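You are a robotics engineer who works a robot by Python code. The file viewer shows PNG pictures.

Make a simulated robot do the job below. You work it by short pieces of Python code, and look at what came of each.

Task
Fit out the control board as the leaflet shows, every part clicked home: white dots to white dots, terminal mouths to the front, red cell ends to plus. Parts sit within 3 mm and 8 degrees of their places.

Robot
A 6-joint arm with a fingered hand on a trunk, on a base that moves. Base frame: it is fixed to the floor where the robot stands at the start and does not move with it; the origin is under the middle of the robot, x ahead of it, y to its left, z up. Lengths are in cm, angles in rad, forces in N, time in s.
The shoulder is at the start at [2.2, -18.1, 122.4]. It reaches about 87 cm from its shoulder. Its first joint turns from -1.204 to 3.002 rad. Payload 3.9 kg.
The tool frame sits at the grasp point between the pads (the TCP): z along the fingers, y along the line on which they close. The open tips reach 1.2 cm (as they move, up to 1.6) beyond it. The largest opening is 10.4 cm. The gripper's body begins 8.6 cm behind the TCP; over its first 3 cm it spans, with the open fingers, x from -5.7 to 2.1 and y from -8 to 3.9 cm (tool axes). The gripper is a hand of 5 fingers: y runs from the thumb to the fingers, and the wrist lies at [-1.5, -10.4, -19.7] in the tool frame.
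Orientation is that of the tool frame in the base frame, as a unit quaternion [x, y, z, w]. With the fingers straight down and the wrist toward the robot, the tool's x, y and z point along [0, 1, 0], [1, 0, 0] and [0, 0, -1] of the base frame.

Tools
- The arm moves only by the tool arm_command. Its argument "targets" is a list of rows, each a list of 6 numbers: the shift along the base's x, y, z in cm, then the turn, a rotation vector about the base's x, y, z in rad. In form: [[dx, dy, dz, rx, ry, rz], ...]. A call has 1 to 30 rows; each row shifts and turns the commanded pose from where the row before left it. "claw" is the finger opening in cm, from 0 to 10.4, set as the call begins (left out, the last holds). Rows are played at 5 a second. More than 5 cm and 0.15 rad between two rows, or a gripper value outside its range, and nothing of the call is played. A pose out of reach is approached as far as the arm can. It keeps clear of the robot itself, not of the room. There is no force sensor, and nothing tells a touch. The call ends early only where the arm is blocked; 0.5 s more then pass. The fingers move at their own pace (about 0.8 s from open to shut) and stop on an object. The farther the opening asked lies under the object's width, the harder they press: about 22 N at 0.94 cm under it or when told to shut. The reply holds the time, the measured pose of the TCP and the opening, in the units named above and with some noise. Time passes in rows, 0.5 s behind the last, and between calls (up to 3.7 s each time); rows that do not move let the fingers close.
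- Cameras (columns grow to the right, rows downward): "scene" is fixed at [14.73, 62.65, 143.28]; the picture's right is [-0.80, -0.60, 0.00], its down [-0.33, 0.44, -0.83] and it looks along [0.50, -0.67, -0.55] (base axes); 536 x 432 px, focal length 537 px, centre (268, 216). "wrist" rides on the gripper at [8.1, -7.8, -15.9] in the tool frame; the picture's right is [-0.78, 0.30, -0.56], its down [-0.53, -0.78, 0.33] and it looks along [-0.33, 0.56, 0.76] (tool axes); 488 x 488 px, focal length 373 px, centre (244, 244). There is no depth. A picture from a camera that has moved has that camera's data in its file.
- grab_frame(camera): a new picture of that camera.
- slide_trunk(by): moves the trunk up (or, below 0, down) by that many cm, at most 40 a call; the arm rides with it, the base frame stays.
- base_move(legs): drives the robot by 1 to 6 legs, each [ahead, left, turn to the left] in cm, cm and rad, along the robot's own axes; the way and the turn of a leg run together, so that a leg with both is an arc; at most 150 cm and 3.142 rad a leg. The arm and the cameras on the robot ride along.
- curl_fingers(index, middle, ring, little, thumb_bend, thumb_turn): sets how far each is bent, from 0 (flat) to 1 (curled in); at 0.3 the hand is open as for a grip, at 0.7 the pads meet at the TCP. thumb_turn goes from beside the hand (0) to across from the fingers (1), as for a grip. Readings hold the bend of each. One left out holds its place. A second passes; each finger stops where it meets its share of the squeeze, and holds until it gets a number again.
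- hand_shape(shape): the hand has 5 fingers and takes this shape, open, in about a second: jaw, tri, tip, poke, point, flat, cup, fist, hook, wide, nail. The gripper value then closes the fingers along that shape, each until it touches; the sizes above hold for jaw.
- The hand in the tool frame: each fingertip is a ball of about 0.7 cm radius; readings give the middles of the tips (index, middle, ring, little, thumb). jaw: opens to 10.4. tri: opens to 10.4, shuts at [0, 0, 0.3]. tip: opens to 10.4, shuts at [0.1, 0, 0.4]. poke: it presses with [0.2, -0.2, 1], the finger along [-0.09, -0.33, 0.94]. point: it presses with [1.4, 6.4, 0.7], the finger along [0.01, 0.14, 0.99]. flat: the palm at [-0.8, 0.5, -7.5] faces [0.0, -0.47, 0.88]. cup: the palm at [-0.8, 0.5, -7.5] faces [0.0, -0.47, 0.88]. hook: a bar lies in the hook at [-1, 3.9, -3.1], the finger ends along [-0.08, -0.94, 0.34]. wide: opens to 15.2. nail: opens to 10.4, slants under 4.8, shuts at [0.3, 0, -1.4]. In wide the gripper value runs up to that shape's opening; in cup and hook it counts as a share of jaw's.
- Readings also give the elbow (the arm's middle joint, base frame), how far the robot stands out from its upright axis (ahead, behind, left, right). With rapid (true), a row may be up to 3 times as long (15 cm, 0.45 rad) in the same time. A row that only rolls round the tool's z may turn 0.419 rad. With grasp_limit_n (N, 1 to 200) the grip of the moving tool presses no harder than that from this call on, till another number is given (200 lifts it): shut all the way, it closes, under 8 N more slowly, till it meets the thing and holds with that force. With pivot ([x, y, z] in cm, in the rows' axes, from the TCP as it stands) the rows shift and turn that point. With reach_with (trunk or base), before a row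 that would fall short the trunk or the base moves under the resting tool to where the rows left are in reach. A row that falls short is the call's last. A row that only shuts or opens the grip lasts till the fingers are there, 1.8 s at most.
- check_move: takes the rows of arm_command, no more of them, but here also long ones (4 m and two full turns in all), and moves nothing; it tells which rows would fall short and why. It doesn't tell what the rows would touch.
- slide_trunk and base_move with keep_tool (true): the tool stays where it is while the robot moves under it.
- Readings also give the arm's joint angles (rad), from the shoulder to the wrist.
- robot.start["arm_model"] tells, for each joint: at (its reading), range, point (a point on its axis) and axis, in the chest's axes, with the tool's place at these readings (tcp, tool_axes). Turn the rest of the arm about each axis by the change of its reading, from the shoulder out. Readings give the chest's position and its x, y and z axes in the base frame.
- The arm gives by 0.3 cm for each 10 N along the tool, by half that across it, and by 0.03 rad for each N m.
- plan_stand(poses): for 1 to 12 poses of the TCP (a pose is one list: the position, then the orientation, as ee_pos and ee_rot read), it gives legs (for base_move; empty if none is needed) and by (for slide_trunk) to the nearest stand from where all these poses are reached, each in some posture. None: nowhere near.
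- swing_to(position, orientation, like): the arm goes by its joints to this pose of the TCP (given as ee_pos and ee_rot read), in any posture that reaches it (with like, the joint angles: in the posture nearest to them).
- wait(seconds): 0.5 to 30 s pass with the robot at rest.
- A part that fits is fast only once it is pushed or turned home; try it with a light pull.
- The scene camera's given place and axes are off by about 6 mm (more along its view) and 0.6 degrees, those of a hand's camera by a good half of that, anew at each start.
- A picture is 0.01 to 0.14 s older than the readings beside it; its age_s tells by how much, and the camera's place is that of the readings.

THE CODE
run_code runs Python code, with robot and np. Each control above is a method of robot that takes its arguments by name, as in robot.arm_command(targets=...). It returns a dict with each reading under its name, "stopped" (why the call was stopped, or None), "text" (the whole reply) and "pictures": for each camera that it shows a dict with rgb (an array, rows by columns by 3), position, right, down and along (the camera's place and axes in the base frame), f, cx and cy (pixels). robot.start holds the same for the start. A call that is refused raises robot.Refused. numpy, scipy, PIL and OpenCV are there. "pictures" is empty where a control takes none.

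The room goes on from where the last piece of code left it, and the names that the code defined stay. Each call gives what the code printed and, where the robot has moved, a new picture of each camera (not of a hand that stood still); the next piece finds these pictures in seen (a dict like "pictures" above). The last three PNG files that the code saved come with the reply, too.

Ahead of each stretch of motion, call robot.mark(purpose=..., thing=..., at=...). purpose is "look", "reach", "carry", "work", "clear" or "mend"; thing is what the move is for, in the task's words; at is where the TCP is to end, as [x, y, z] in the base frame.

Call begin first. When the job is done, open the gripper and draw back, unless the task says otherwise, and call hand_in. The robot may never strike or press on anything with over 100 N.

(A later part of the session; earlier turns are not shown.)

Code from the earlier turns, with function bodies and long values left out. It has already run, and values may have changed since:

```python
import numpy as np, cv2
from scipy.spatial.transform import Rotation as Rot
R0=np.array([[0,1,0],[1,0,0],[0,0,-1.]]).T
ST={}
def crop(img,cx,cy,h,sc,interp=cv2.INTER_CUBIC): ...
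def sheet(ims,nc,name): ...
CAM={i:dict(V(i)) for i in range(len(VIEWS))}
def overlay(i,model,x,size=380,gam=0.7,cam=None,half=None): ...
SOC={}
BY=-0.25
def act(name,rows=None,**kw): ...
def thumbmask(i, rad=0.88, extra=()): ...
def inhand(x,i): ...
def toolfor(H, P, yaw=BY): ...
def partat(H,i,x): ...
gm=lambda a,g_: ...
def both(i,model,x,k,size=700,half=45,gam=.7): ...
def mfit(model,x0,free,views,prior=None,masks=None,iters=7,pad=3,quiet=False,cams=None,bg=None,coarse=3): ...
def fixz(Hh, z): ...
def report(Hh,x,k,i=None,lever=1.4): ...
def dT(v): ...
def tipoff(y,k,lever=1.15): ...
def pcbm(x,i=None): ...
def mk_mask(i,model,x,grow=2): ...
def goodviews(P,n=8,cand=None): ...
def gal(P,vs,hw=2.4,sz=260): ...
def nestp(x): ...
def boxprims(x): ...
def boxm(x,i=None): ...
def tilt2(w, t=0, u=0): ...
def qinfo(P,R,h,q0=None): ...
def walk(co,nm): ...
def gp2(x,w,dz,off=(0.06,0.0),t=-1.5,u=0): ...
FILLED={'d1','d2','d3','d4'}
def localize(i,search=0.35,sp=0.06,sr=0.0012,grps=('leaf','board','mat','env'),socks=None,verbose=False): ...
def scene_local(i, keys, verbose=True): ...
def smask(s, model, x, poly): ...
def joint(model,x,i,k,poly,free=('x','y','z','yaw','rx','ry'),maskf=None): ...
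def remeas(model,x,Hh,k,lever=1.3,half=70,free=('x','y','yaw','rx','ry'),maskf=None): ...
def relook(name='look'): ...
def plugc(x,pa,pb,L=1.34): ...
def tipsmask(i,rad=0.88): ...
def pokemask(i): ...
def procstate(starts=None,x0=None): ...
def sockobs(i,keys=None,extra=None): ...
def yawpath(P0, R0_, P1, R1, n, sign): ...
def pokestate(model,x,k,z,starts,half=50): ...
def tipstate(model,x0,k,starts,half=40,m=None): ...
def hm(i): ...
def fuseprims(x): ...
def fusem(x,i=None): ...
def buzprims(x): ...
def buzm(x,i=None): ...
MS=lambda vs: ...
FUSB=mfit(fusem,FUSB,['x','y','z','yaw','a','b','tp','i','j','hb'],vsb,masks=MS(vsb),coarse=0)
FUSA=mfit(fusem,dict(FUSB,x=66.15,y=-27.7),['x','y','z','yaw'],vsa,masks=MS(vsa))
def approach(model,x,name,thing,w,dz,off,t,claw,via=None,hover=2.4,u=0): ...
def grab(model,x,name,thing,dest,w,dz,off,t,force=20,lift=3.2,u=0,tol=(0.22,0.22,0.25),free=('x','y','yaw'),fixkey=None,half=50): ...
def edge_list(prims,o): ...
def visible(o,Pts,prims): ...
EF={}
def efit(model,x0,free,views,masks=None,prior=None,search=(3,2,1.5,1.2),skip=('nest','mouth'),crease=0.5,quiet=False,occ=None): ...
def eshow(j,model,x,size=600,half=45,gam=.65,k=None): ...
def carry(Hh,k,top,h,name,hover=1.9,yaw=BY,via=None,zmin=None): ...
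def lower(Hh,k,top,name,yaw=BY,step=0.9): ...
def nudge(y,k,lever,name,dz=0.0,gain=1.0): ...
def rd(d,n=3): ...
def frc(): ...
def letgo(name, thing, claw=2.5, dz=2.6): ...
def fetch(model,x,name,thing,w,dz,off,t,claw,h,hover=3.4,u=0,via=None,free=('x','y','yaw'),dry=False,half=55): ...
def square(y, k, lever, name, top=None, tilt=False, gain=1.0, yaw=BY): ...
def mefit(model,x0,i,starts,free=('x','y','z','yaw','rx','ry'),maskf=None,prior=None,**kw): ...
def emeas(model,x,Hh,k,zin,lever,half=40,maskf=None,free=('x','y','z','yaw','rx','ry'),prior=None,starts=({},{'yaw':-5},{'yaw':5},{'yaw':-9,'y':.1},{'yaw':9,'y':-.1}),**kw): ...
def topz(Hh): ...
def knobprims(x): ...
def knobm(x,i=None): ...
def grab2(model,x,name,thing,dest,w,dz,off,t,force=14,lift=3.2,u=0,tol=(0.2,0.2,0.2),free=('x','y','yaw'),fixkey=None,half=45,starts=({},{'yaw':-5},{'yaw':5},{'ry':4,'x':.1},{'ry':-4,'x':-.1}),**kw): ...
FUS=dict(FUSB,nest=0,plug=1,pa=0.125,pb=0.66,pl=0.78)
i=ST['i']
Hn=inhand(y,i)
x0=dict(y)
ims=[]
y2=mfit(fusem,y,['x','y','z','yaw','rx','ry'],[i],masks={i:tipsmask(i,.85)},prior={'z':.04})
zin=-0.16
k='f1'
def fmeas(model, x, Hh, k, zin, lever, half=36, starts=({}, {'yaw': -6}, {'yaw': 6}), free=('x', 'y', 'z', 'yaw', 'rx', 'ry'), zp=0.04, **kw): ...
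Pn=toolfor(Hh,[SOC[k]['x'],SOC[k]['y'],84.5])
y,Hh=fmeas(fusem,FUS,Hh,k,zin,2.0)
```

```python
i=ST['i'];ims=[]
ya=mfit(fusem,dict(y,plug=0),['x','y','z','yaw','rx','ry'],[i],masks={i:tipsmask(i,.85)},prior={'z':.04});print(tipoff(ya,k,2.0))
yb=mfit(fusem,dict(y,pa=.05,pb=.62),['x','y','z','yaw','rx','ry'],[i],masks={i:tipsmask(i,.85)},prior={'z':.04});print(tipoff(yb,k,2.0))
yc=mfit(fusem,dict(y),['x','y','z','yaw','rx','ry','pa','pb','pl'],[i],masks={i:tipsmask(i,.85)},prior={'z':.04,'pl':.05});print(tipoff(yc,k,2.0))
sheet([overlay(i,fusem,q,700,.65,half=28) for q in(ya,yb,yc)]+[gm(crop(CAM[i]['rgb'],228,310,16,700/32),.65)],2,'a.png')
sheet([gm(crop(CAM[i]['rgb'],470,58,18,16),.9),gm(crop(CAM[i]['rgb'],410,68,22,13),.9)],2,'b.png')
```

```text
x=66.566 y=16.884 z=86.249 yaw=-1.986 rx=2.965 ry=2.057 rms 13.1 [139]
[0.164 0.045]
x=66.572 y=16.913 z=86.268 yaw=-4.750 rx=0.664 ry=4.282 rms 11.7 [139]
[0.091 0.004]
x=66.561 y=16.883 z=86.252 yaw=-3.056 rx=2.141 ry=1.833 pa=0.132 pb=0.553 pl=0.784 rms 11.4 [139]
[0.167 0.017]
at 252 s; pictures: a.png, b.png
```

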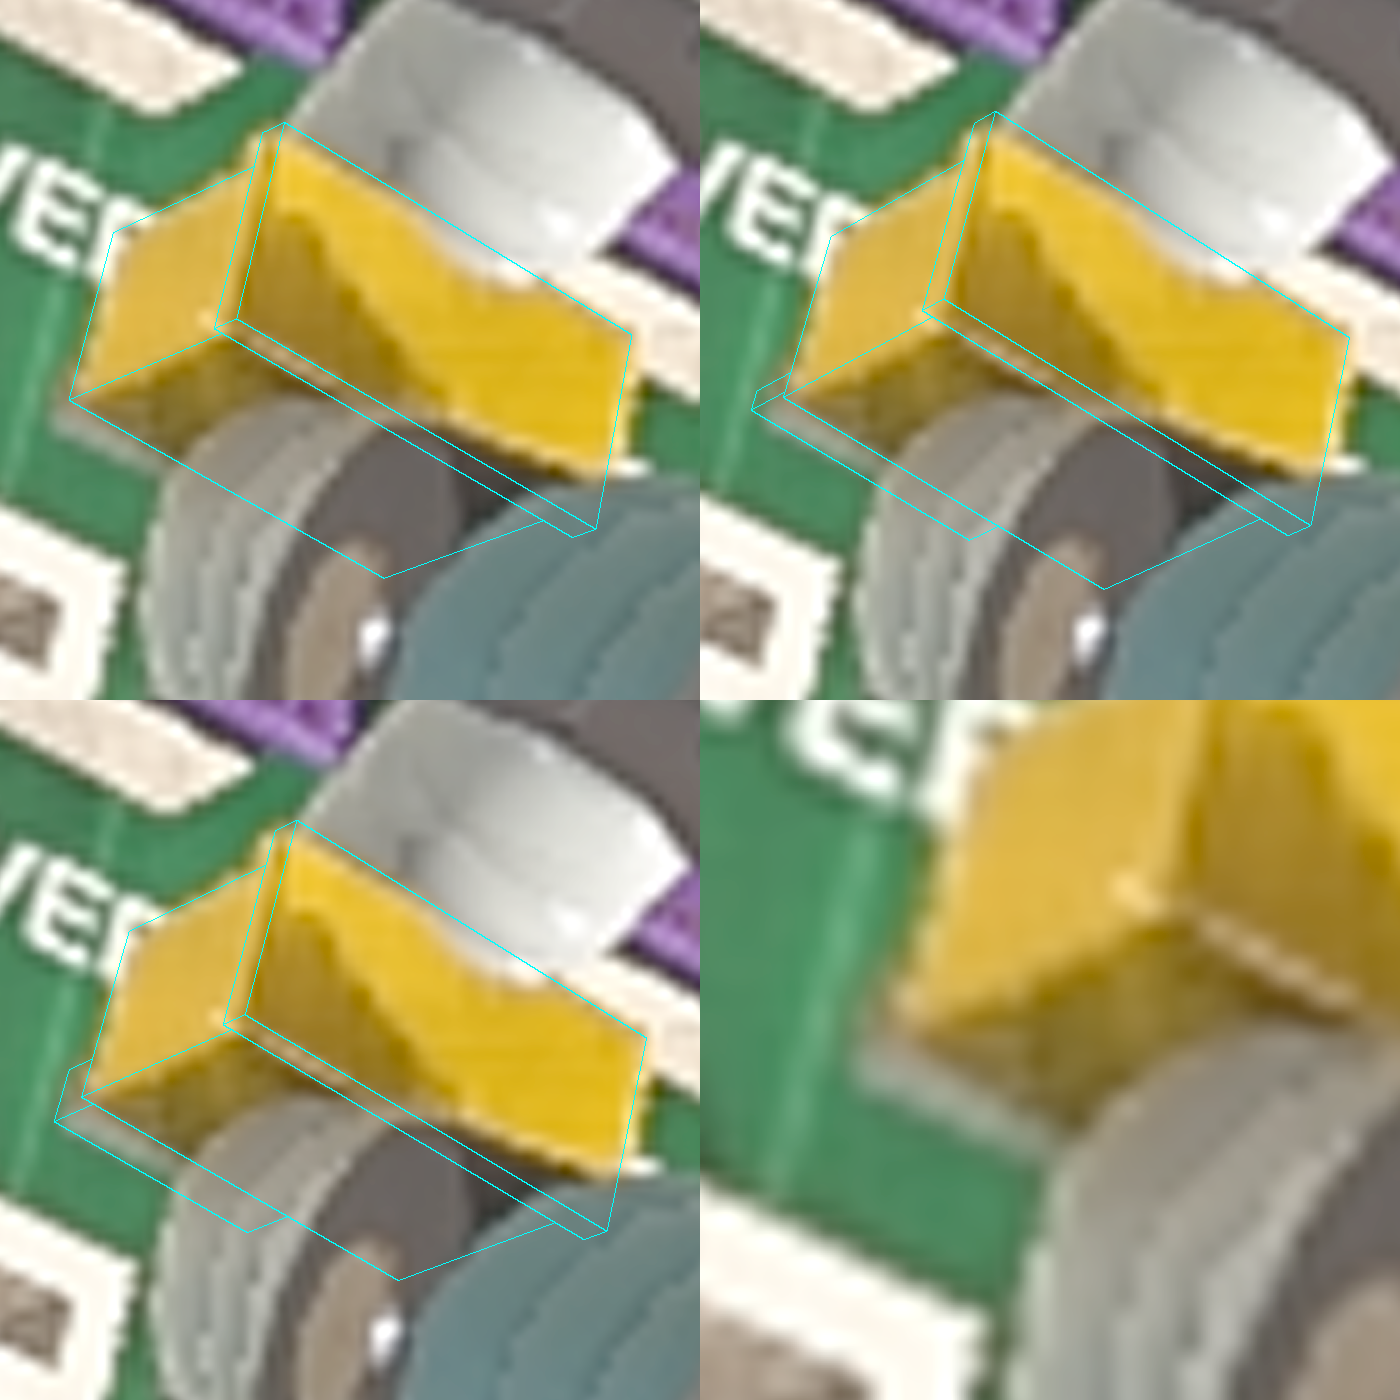

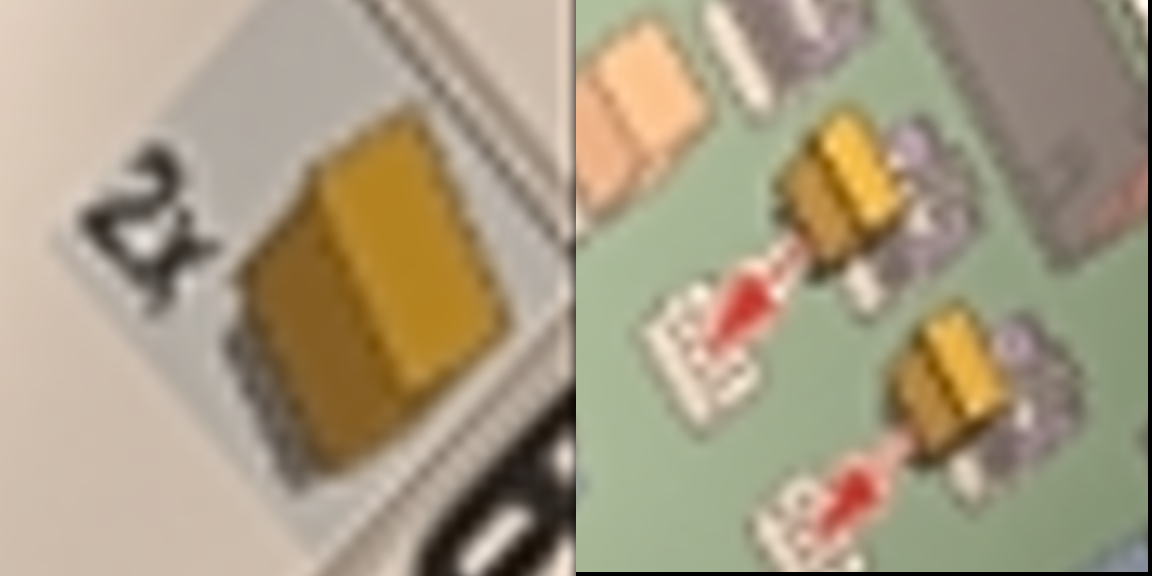

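```python
FUS.update(pa=0.13,pb=0.58);Hh=fixz(inhand(yc,i),zin)
lower(Hh,k,84.52,'lower fB')
y,Hh=fmeas(fusem,FUS,Hh,k,zin,2.0)
```

```text
loc [19, 13, 0, 0] med 0.05 out 0 [ 0.024 -0.043  0.005] [-0.3  0.2 -0.2]
lower fB #140 t 253.6 T-tcp [66.122 16.81  84.317] err [ 0.183 -0.174  0.339] rot [-3.26 -5.46 -2.76] w 0.63 idx [0.05 0.87 0.43] th [-0.01 -0.91  0.31] stop None
   [(12.2, 0.6, 5.3, 0.2), (12.2, 0.4, 6.8, 4.0), (12.2, 1.2, 6.6, 0.1), (12.2, 1.2, 5.6, -1.2), (12.2, 0.5, 5.7, 0.6), (12.2, 0.8, 5.9, 0.1)]
  in hand [ 0.001  0.23  -0.143] [8.524 5.816 3.105]
  part at 66.327 16.819 84.497  tip off -0.017 0.057  rx 5.3 ry 0.2 yaw 0.6
at 254 s; pictures: scene, wrist, a.png
```

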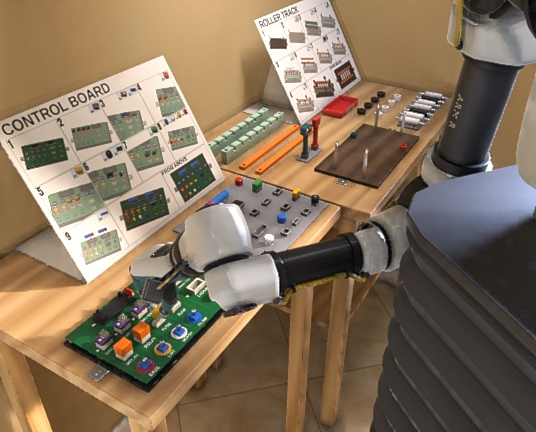

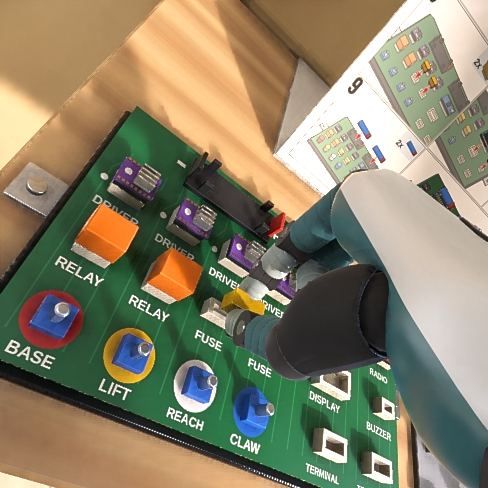

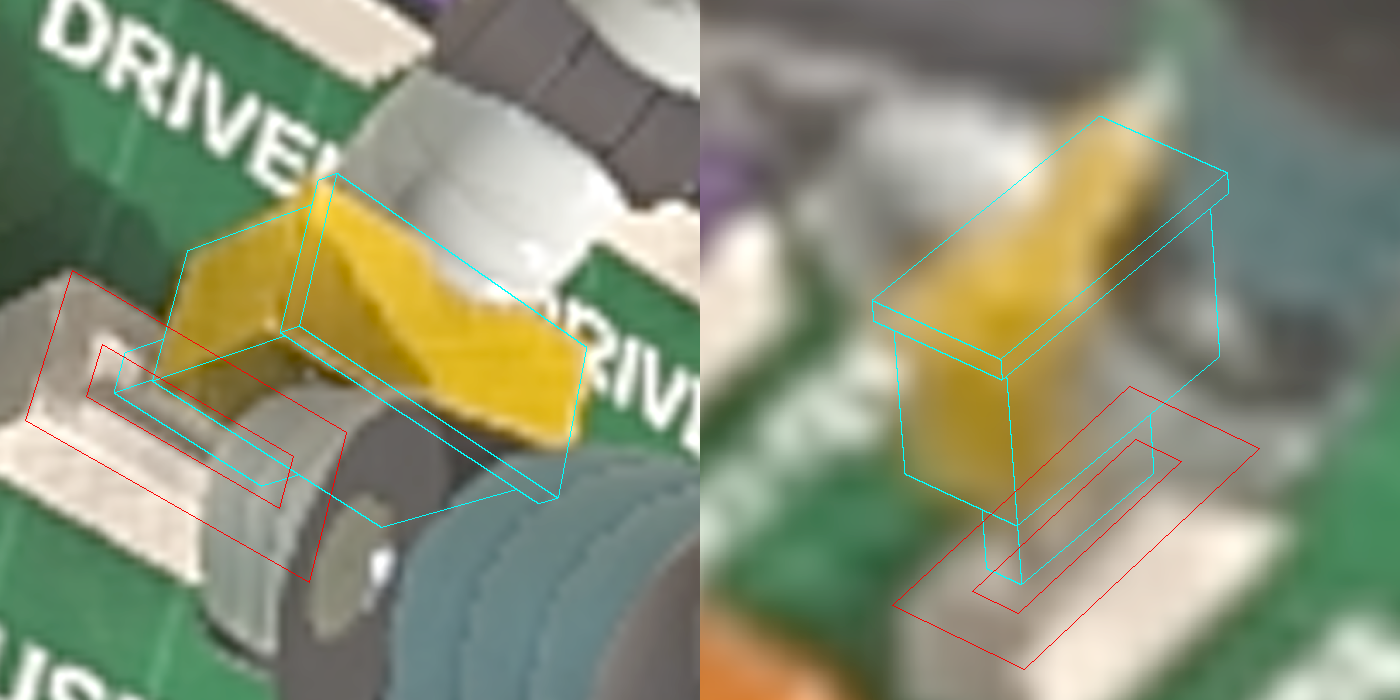

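```python
i=ST['i'];H139=fixz(inhand(yc,139),zin);yp=partat(H139,i,FUS);print(rd({q:yp[q] for q in('x','y','z','yaw','rx','ry')}),tipoff(yp,k,2.0))
ye=efit(fusem,yp,['x','y','z','yaw','rx','ry'],[i],masks={i:thumbmask(i)},prior={'z':.03,'rx':2,'ry':2,'yaw':3},search=(1.2,1.0,1.0));print(tipoff(ye,k,2.0))
sheet([both(i,fusem,yp,k,700,30),eshow(i,fusem,ye,700,30,k=k),gm(crop(CAM[139]['rgb'],240,310,30,700/60),.65),gm(crop(CAM[140]['rgb'],240,310,30,700/60),.65)],2,'a.png')
```

```text
{'x': 66.337, 'y': 16.85, 'z': 84.496, 'yaw': -0.183, 'rx': -0.183, 'ry': -0.072} [ 0.005 -0.101]
  E: x=66.376(0.03) y=16.868(0.02) z=84.495(0.03) yaw=2.418(1.75) rx=-0.168(0.76) ry=-0.483(0.64) cost 0.28 n 58
[ 0.059 -0.081]
at 254 s; pictures: a.png
```

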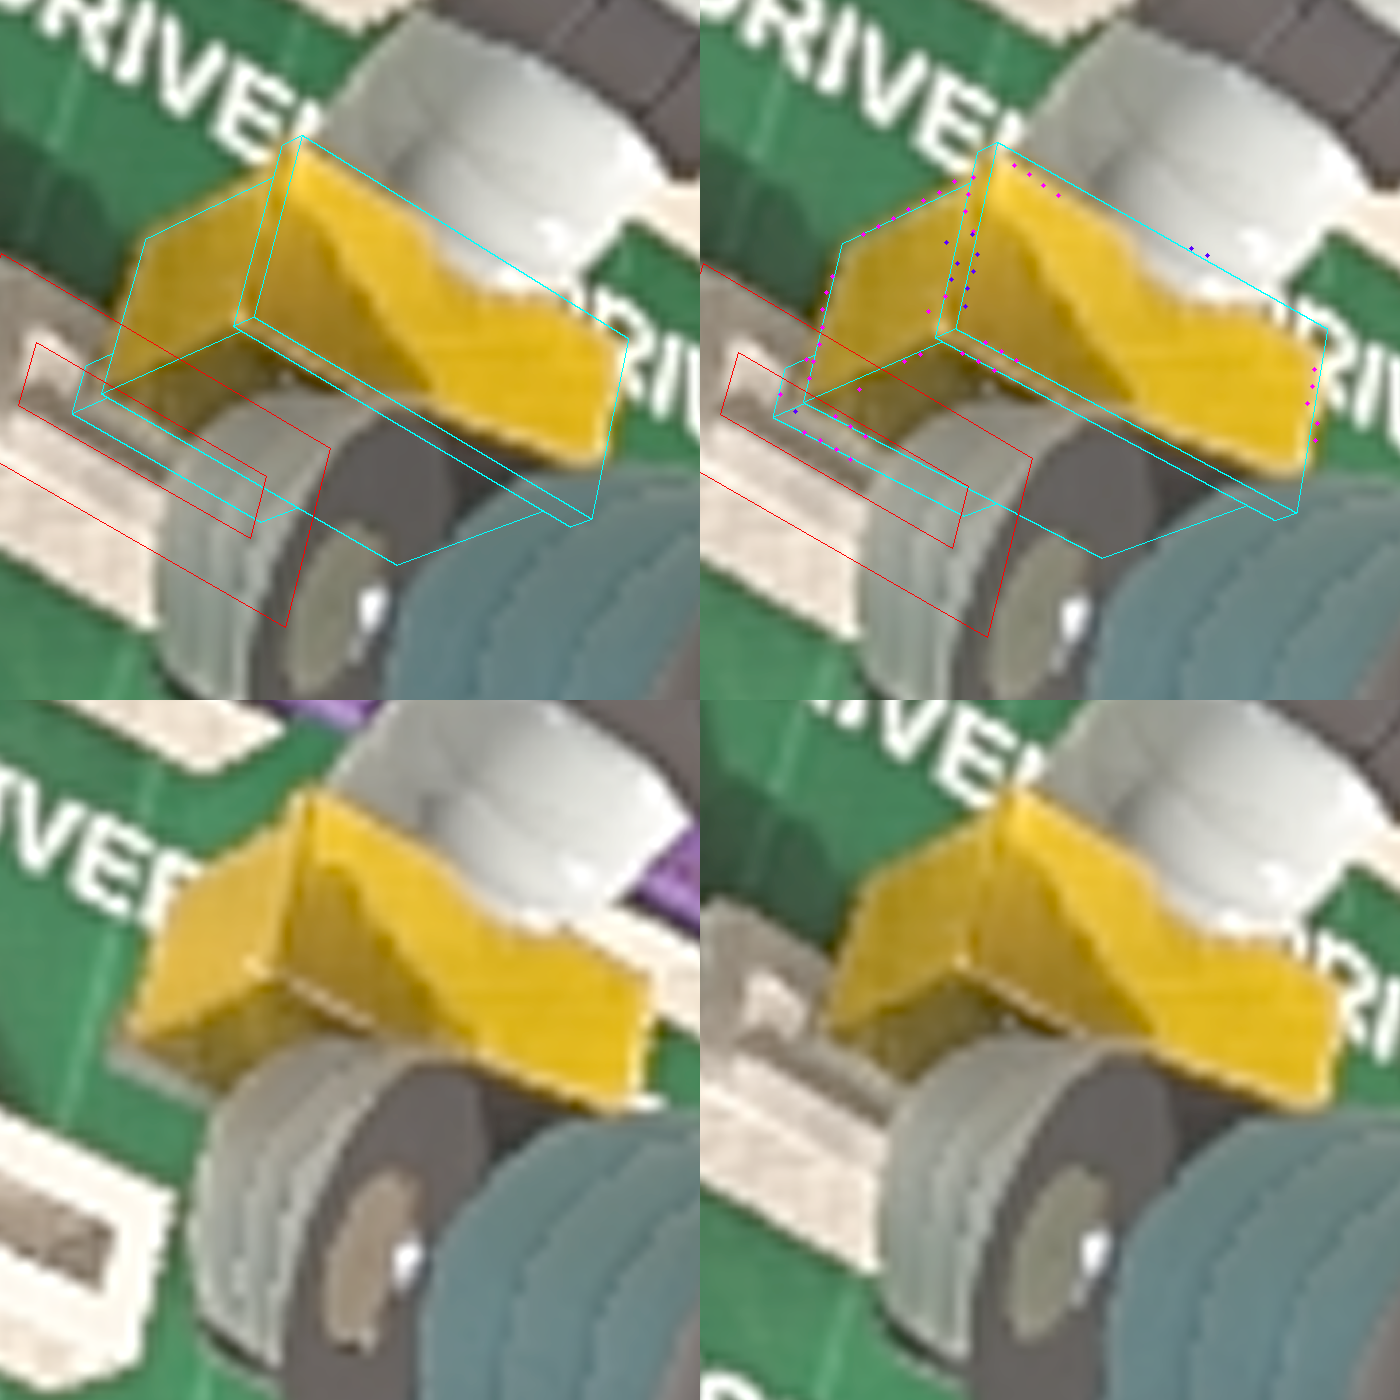

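```python
Hh=inhand(dict(yp,yaw=-2.2,y=yp['y']+.01,x=yp['x']-.008),i)
a=dT([0.0,0.09,-0.05]);a[5]=0.033
act('square fB',[a,[0.]*6]);ST['ez']=ST['p'][2]-ST['cp'][2]
yp=partat(Hh,ST['i'],FUS);e=tipoff(yp,k,2.0);print(e,yp['z'],yp['yaw'])
if np.abs(e).max()<0.05:
    robot.mark(purpose='work',thing='fuse',at=(ST['p']+[0,0,-0.8]).tolist())
    act('into mouth',[dT([-e[0]*.5,-e[1]*.5,-0.15]),[0,0,-0.15,0,0,0],[0,0,-(yp['z']-0.3-84.05),0,0,0],[0.]*6]);print('top',topz(Hh),'F',frc())
i=ST['i'];yp=partat(Hh,i,FUS);print(tipoff(yp,k,2.0));scene_local(i,['disp','t1','t2','f2'],False)
sheet([both(i,fusem,yp,k,700,30),both('S%d'%i,fusem,yp,k,700,12)],2,'a.png')
```

```text
loc [14, 13, 0, 0] med 0.08 out 0 [ 0.006 -0.064  0.018] [-1.4  0.2 -1.9]
square fB #141 t 254.5 T-tcp [66.142 16.897 84.274] err [ 0.203 -0.176  0.346] rot [-3.04 -5.43 -0.99] w 0.63 idx [0.05 0.87 0.43] th [-0.01 -0.91  0.31] stop None
[0.014 0.007] 84.45242054667831 -0.42266770758399885
  loc [16, 13, 0, 0] med 0.08 out 1 [ 0.108  0.054 -0.026] [ 0.2  0.3 -0. ]
into mouth #142 t 255.4 T-tcp [66.12  16.98  83.978] err [ 0.188 -0.09   0.453] rot [-3.04 -5.57 -1.03] w 0.64 idx [0.05 0.87 0.43] th [-0.01 -0.91  0.31] stop None
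top 84.15741184293314 F 3.5631427090365264
[-0.004  0.09 ]
at 255 s; pictures: scene, wrist, a.png
```

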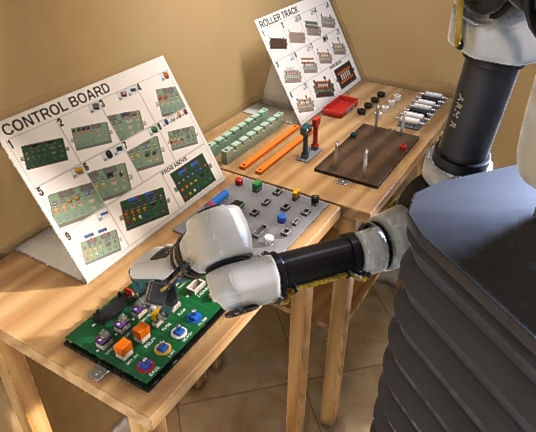

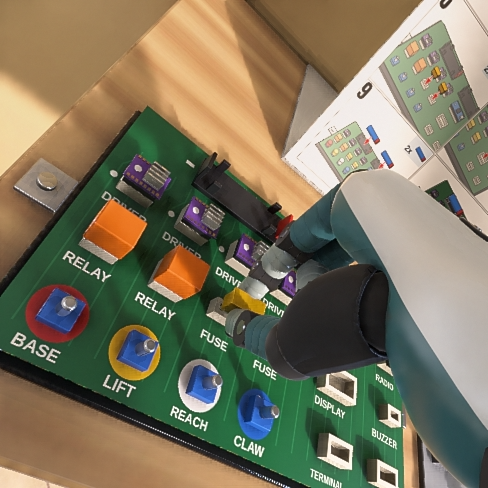

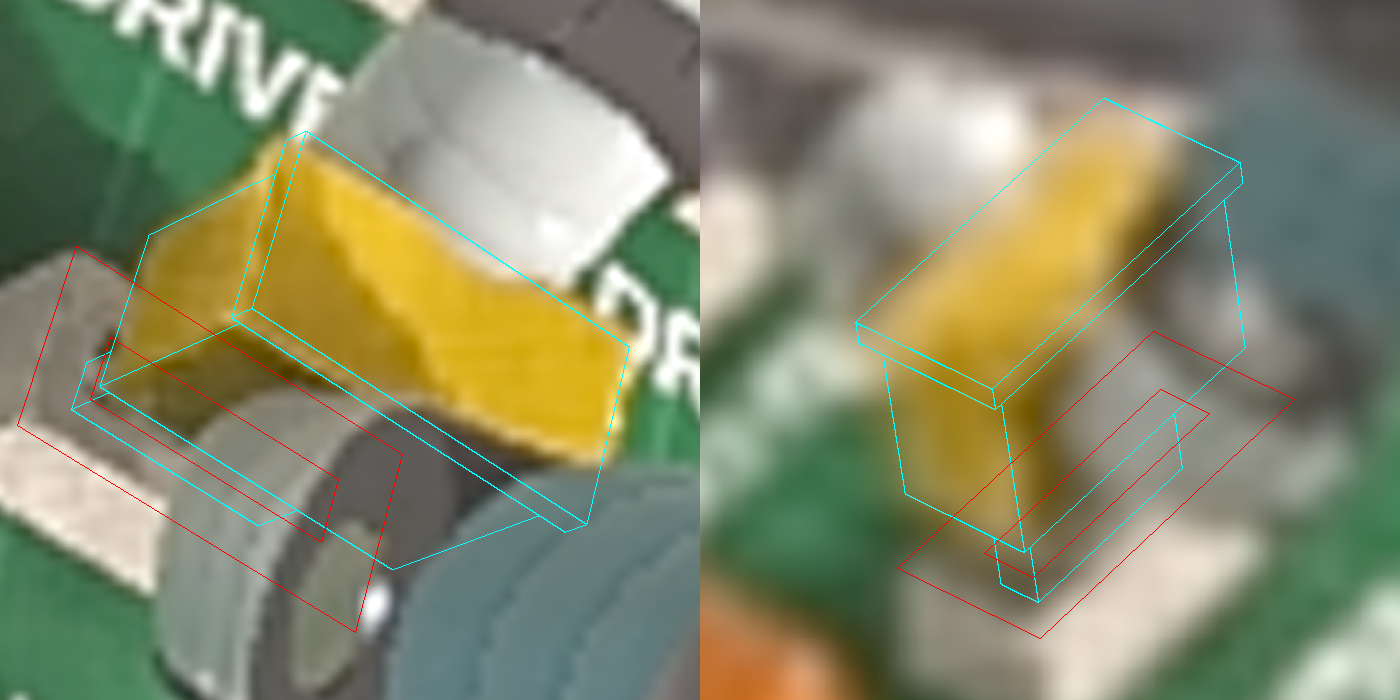

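```python
act('push',[dT([0,-0.04,-0.1]),[0,0,-0.25,0,0,0],[0,0,-0.3,0,0,0],[0,0,-0.3,0,0,0],[0,0,-0.15,0,0,0],[0.]*6],claw=0.0,grasp_limit_n=21);print('top',topz(Hh),'F',frc())
i=ST['i'];FA=dict(FUS,x=SOC[k]['x'],y=SOC[k]['y'],z=83.66,yaw=BY,rx=0,ry=0,plug=0);scene_local(i,['disp','t1','t2','f2'],False)
ya=efit(fusem,FA,['z'],[i],masks={i:thumbmask(i)});print(inhand(ya,i)[0])
sheet([both(i,fusem,FA,k,700,30),both('S%d'%i,fusem,FA,k,700,12)],2,'a.png')
```

```text
loc [14, 13, 0, 0] med 0.08 out 0 [ 0.049 -0.079 -0.057] [ 0.   0.8 -0.8]
push #143 t 256.7 T-tcp [66.162 16.961 83.316] err [ 0.23  -0.069  0.89 ] rot [-2.92 -5.76 -1.03] w 0.53 idx [0.1  0.91 0.27] th [-0.01 -0.91  0.31] stop None
top 83.49554138666461 F 18.14024173630268
  E: z=83.575(0.01) cost 0.59 n 52
[-0.026  0.198 -0.24 ]
at 257 s; pictures: scene, wrist, a.png
```

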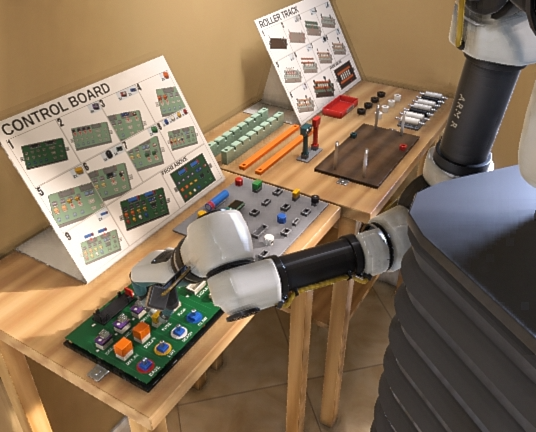

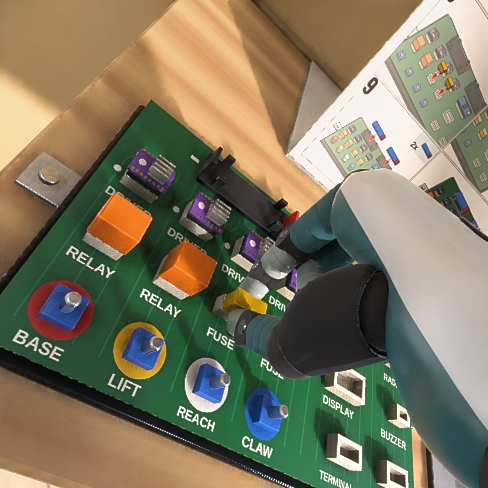

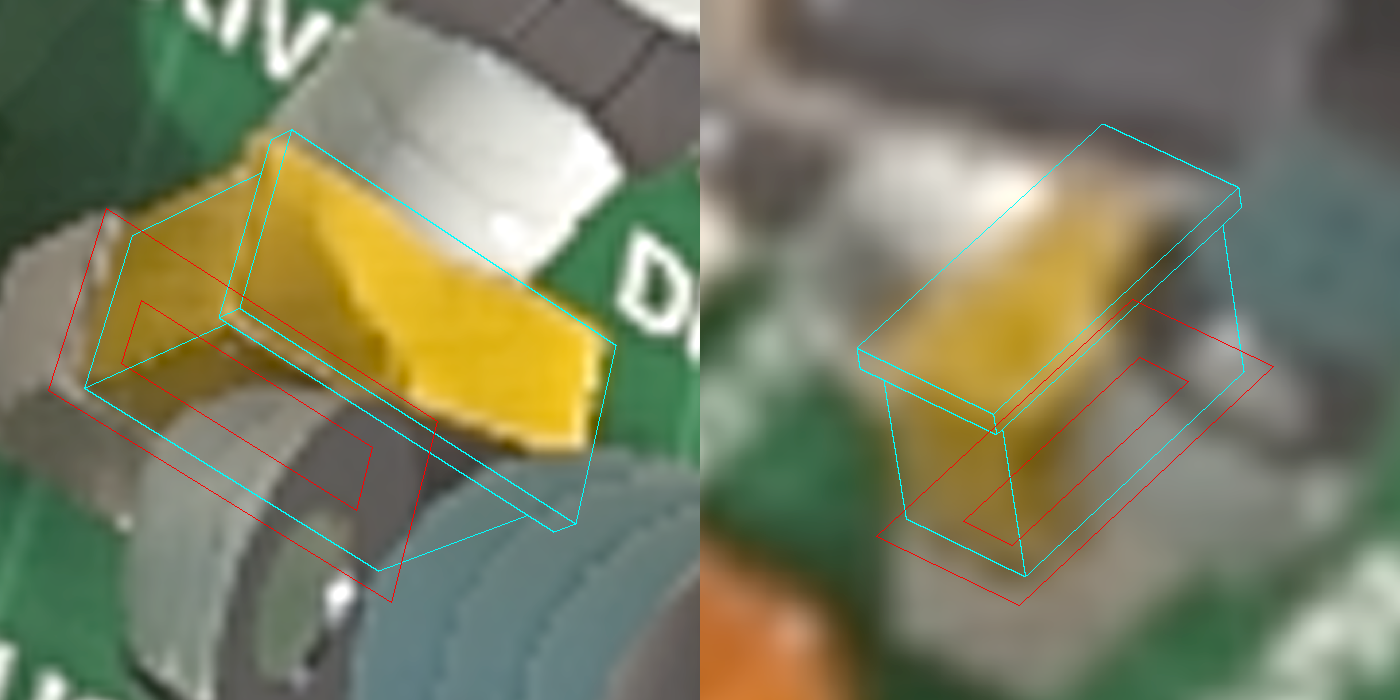

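```python
letgo('off fB','fuse',claw=1.6,dz=2.8);FILLED.add('f1')
i=ST['i'];ya=efit(fusem,FA,['z'],[i],masks={i:tipsmask(i)});scene_local(i,['disp','t1','t2','f2'],False)
yb=efit(fusem,FA,['x','y','z'],[i,'S%d'%i],masks={i:tipsmask(i)})
sheet([eshow(i,fusem,ya,700,34,k=k),eshow('S%d'%i,fusem,ya,700,13,k=k)],2,'a.png')
```

```text
loc [17, 17, 0, 0] med 0.06 out 0 [ 0.034 -0.004  0.059] [ 0.2 -0.  -0.5]
off fB #144 t 259.3 T-tcp [66.208 16.861 86.114] err [ 0.276 -0.169  0.404] rot [-3.08 -5.45 -0.99] w 1.77 idx [-0.05  1.52  0.38] th [-0.13 -1.58  0.28] stop None
  E: z=83.676(0.01) cost 0.49 n 90
  E: x=66.283(0.06) y=17.041(0.05) z=83.775(0.11) cost 0.51 n 117
at 259 s; pictures: scene, wrist, a.png
```

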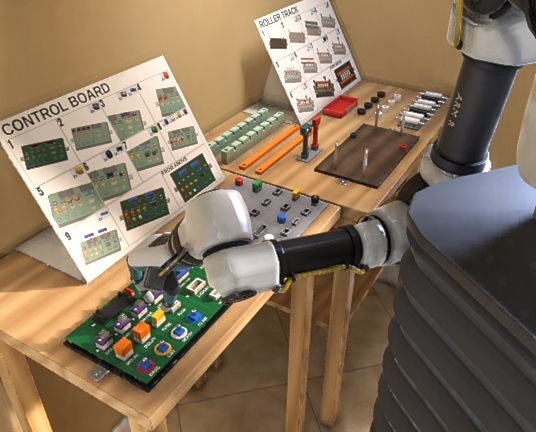

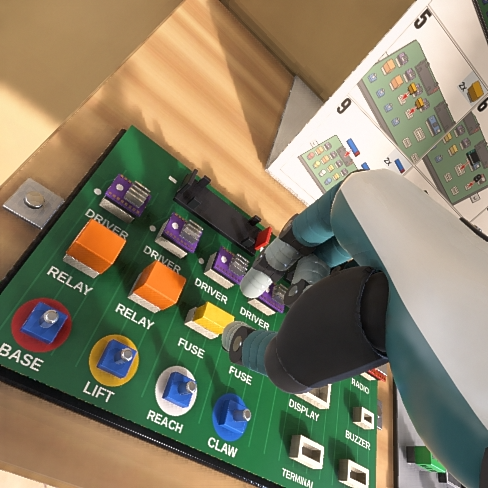

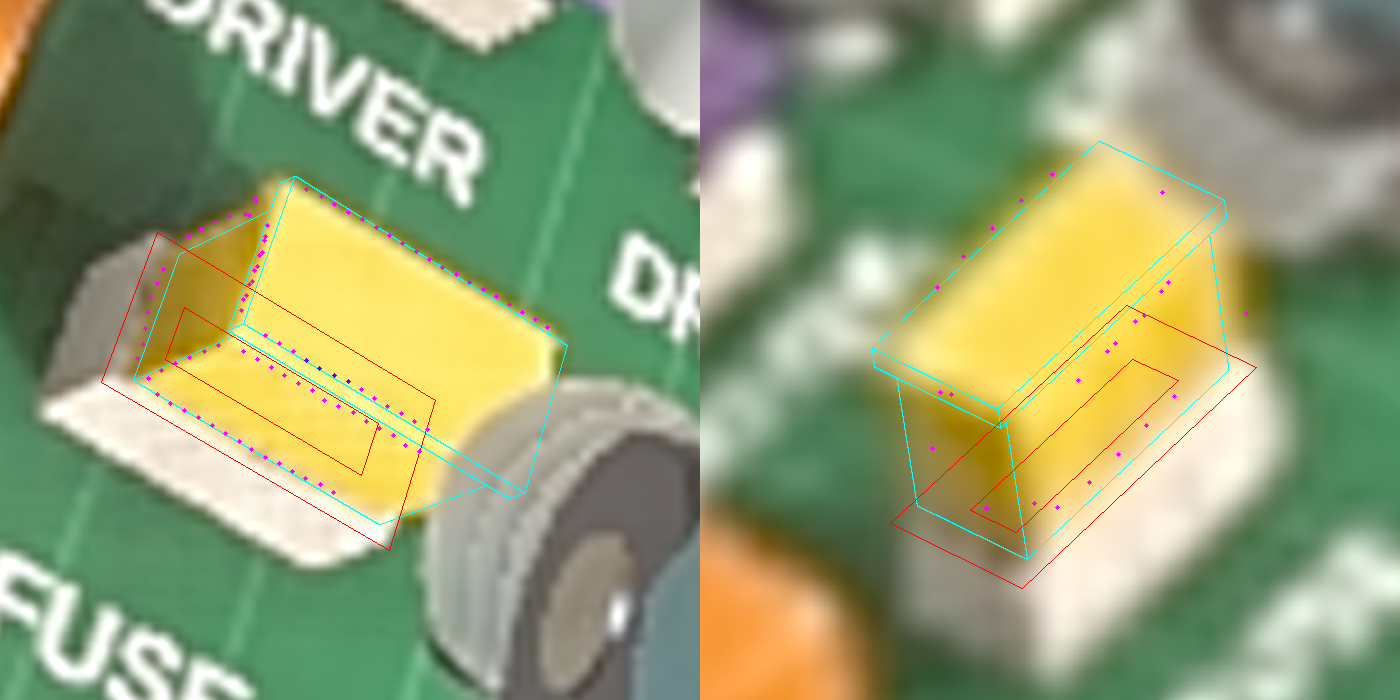

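```python
for h in (20,23,26):fetch(fusem,FUSA,'fA','fuse',0,-0.12,(0.05,0.14),-3,1.6,h,hover=3.6,dry=True)
yb=fetch(fusem,FUSA,'fA','fuse',-0.5,-0.12,(0.05,0.14),-3,1.7,23,hover=3.6)
i=ST['i'];yb=efit(fusem,dict(yb),['x','y','yaw'],[i],masks={i:tipsmask(i)})
sheet([eshow(i,fusem,yb,700,50)],1,'a.png')
```

```text
rows 6 sig 0.31 lim 0.56 body 0.14 maxstep 0.22 end [-0.184  0.753  1.606  0.493 -0.749  0.401]
  pre [78.109 12.753 85.993] grasp ([-0.13, 0.67, 1.49, 0.48, -0.69, 0.3], 'lim 1.02 (j0)', 'body 0.65', 'sig 0.30')
rows 6 sig 0.27 lim 0.56 body 0.14 maxstep 0.21 end [-0.298  0.841  1.626  0.475 -0.672  0.549]
  pre [78.161  9.399 85.993] grasp ([-0.23, 0.73, 1.51, 0.47, -0.63, 0.43], 'lim 0.92 (j0)', 'body 0.71', 'sig 0.28')
rows 6 sig 0.22 lim 0.56 body 0.14 maxstep 0.18 end [-0.429  0.932  1.638  0.425 -0.582  0.737]
  pre [78.037  6.046 85.993] grasp ([-0.33, 0.8, 1.52, 0.43, -0.57, 0.58], 'lim 0.82 (j0)', 'body 0.77', 'sig 0.25')
rows 6 sig 0.27 lim 0.56 body 0.14 maxstep 0.21 end [-0.298  0.838  1.627  0.465 -0.676  0.562]
  pre [78.16   9.4   85.993] grasp ([-0.23, 0.73, 1.51, 0.45, -0.64, 0.44], 'lim 0.92 (j0)', 'body 0.71', 'sig 0.28')
  loc [0, 6, 0, 0] med 0.12 out 0 [-0.021 -0.102 -0.022] [-1.   0.3  0.5]
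to fA #145 t 261.0 T-tcp [77.964  9.587 86.166] err [0.08  0.018 0.577] rot [ 1.38 -2.77 35.  ] w 1.85 idx [0.01 1.55 0.35] th [-0.13 -1.58  0.28] stop None
  loc [17, 0, 1, 5] med 0.06 out 1 [-0.044 -0.012  0.073] [-0.1 -1.  -1. ]
turn #146 t 263.0 T-tcp [ 66.091 -26.977  86.213] err [ 0.072 -0.298  0.624] rot [ 0.55 -3.14 -0.13] w 1.86 idx [0.01 1.55 0.35] th [-0.13 -1.58  0.28] stop None
  base [12.71, 11.43, 0.415]
x=66.011 y=-27.624 yaw=-1.846 rms 7.0 [146]
  E: x=66.001(0.01) y=-27.580(0.01) yaw=-2.145(1.60) cost 0.16 n 46
at 263 s; pictures: scene, wrist, a.png
```

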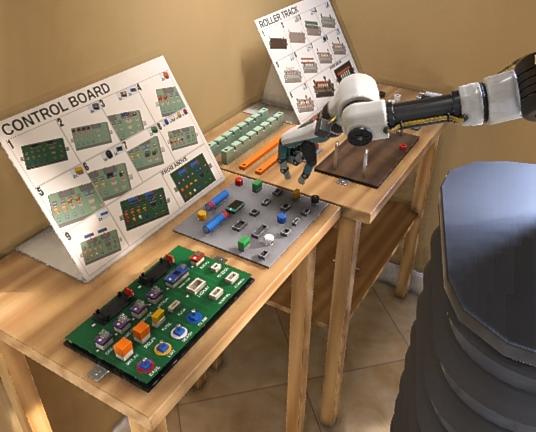

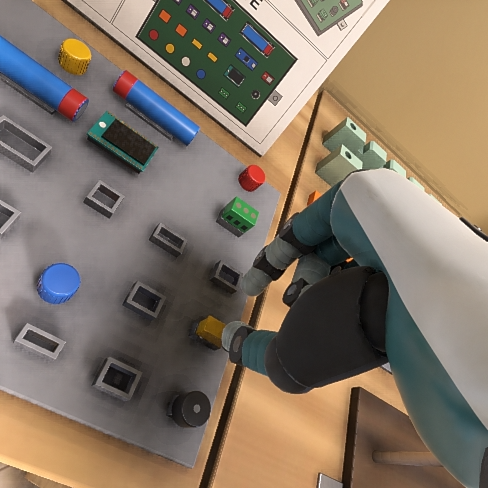

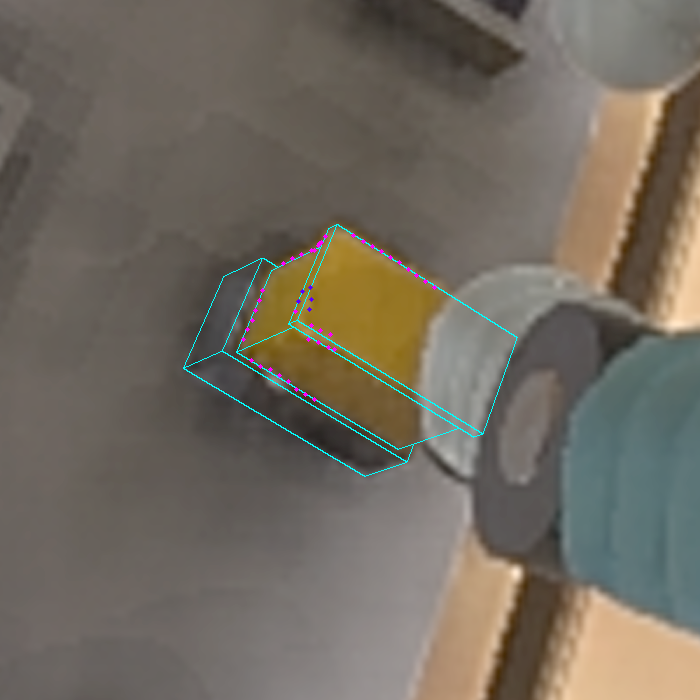

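```python
FUSA.update(x=66.015,y=-27.585,yaw=-0.8)
Hh,got=grab2(fusem,FUSA,'fA','fuse',[SOC['f2']['x'],SOC['f2']['y'],83.8],-0.8,-0.12,(0.05,0.14),-3,force=14,lift=3.4)
i=ST['i'];x0=partat((got+[0,.05,0],Rot.from_rotvec(np.radians([0,0,0])).as_matrix()@Hh[1]),i,FUS);x0.update(rx=0.5,ry=0.5)
out=[mfit(fusem,dict(x0,yaw=w_),['x','y','z','yaw','rx','ry'],[i],masks={i:tipsmask(i,.85)},prior={'z':.04,'rx':2,'ry':2}) for w_ in(-4,0,4)]
y2=min(out,key=lambda a:a['rms']);print(inhand(y2,i)[0]);sheet([overlay(i,fusem,y2,700,.6,half=30)],1,'b.png')
```

```text
loc [5, 0, 1, 4] med 0.11 out 1 [ 0.021  0.085 -0.021] [ 0.1 -0.   0.9]
at fA #147 t 264.4 T-tcp [ 65.846 -27.827  82.299] err [ 0.047 -0.225  0.483] rot [-0.07 -2.92 -0.55] w 1.86 idx [0.01 1.55 0.35] th [-0.13 -1.58  0.28] stop None
  E: x=66.011(0.01) y=-27.569(0.01) yaw=-0.372(0.73) cost 0.42 n 97
  grasp error in tool axes [ 0.21   0.027 -0.093] got [ 0.26   0.174 -0.213]
  corrected
  loc [14, 0, 1, 6] med 0.07 out 1 [-0.012 -0.028  0.005] [-0.   0.5 -0.6]
lift fA #148 t 266.7 T-tcp [ 66.018 -27.489  85.905] err [ 0.195 -0.096  0.595] rot [-0.25 -2.91 -0.6 ] w 0.73 idx [0.11 0.91 0.33] th [-0.02 -0.91  0.21] stop None
  starts [(np.float64(0.3), np.float64(6.4), np.float64(5.2), np.float64(-2.5)), (np.float64(0.33), np.float64(3.9), np.float64(0.8), np.float64(-1.9)), (np.float64(0.34), np.float64(6.3), np.float64(5.2), np.float64(-2.4)), (np.float64(0.35), np.float64(6.3), np.float64(5.2), np.float64(-3.1)), (np.float64(0.39), np.float64(6.2), np.float64(5.1), np.float64(-1.8))]
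  in hand [-0.11   0.134 -0.118] [5.749 0.702 6.949]
x=66.164 y=-27.549 z=86.050 yaw=3.589 rx=2.622 ry=0.063 rms 8.2 [148]
x=66.181 y=-27.561 z=86.040 yaw=3.597 rx=3.285 ry=0.818 rms 8.2 [148]
x=66.184 y=-27.571 z=86.025 yaw=3.626 rx=3.026 ry=0.479 rms 8.2 [148]
[-0.059  0.154 -0.137]
at 267 s; pictures: scene, wrist, a.png, b.png
```

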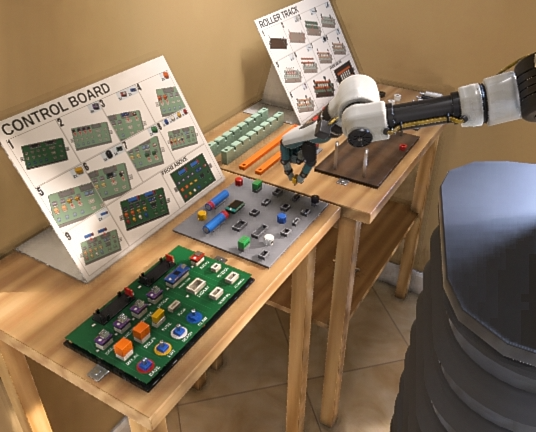

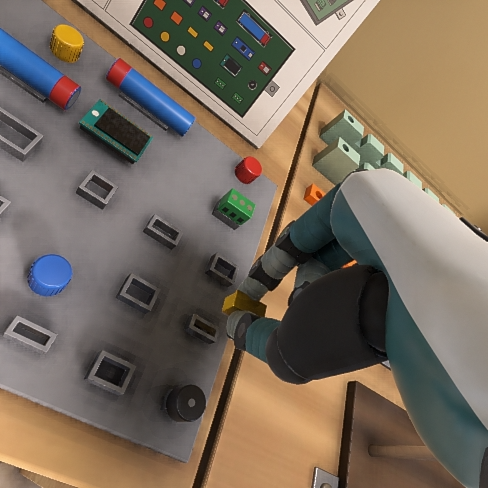

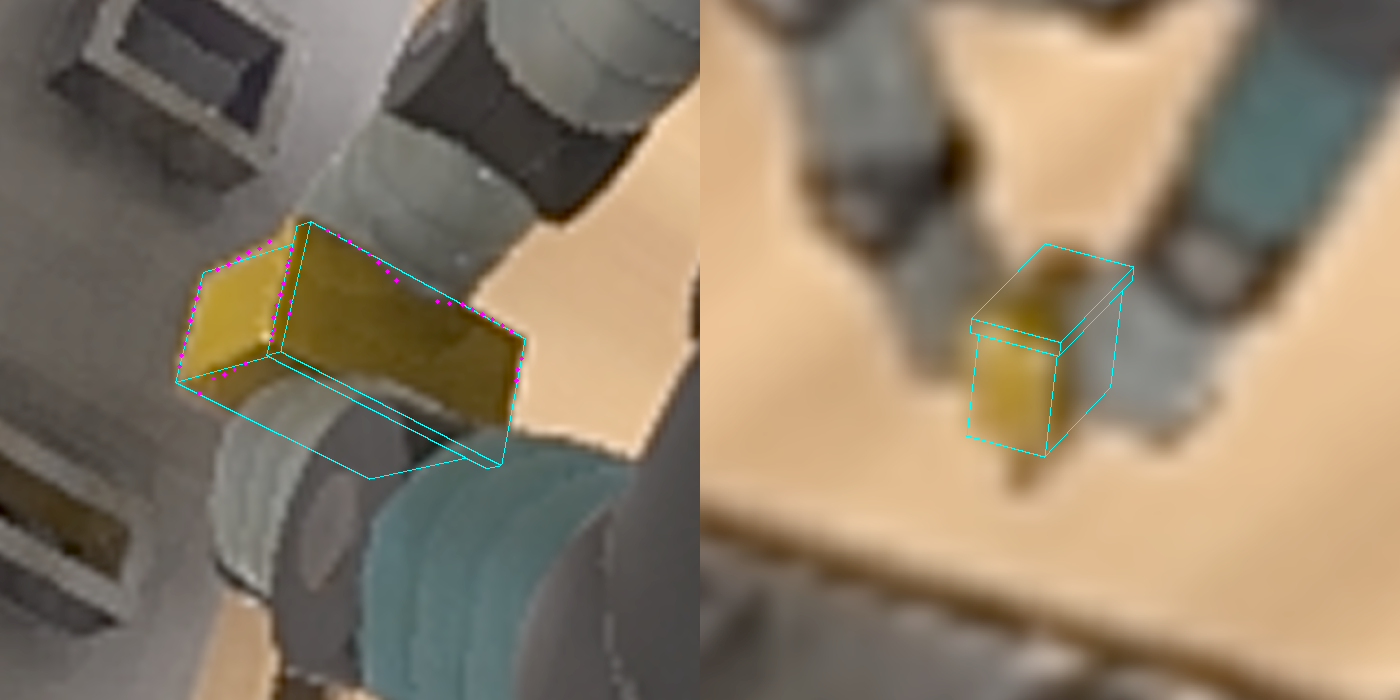

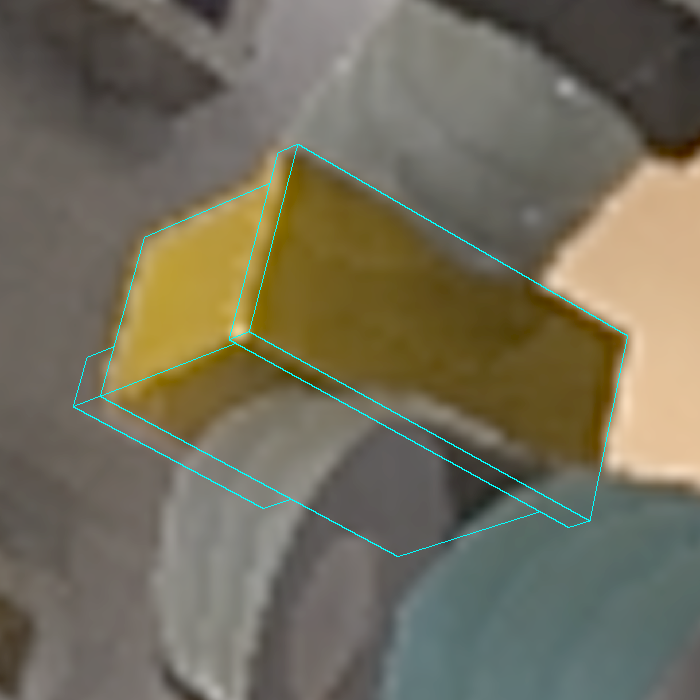

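```python
zin=-0.14;Hh=fixz(inhand(y2,i),zin);k='f2'
Pn=toolfor(Hh,[SOC[k]['x'],SOC[k]['y'],84.5]);print([(h,qinfo(*Pn,h)) for h in(50,53,56)])
carry(Hh,k,84.55,54,'fA',hover=1.6)
y,Hh=fmeas(fusem,FUS,Hh,k,zin,2.0)
```

```text
[(50, ([-0.08, 0.07, 1.7, -0.51, -1.21, 0.93], 'lim 0.47 (j1)', 'body 0.06', 'sig 0.42')), (53, ([-0.12, 0.13, 1.74, -0.47, -1.23, 0.99], 'lim 0.53 (j1)', 'body 0.11', 'sig 0.42')), (56, ([-0.17, 0.19, 1.77, -0.44, -1.26, 1.06], 'lim 0.59 (j1)', 'body 0.17', 'sig 0.42'))]
rows 6 sig 0.27 lim 0.56 body 0.14 maxstep 0.21 end [-0.136  0.156  1.8   -0.449 -1.292  0.987]
  pre [ 60.715 -13.47   85.999] ([-0.14, 0.15, 1.75, -0.46, -1.24, 1.01], 'lim 0.55 (j1)', 'body 0.13', 'sig 0.42')
  loc [5, 0, 1, 5] med 0.15 out 3 [-0.016  0.033  0.067] [-0.3 -0.3  0.6]
carry fA #149 t 268.4 T-tcp [ 60.438 -13.237  86.02 ] err [-0.082  0.137  0.615] rot [ -3.74  -2.46 -34.58] w 0.73 idx [0.11 0.91 0.33] th [-0.02 -0.91  0.21] stop None
  loc [33, 19, 0, 0] med 0.07 out 0 [-0.06  -0.042 -0.028] [ 0.6 -0.8 -0.8]
turn #150 t 270.5 T-tcp [65.896 13.557 85.993] err [-0.389  0.614  0.588] rot [-2.99 -3.29 -4.03] w 0.73 idx [0.11 0.91 0.33] th [-0.02 -0.91  0.21] stop None
  base [13.07, 11.13, 0.944]
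   [(12.4, 1.7, 3.5, 0.6), (12.5, 1.3, 3.2, 0.6), (12.5, 1.6, 3.7, 1.0), (12.5, 1.4, 3.7, 0.7), (12.5, 1.7, 3.3, 0.9), (12.6, 1.8, 3.6, 0.9)]
  in hand [-0.063  0.179 -0.155] [6.546 3.977 5.668]
  part at 66.069 13.481 86.147  tip off -0.275 0.451  rx 3.5 ry 0.6 yaw 1.7
at 270 s; pictures: scene, wrist, a.png
```

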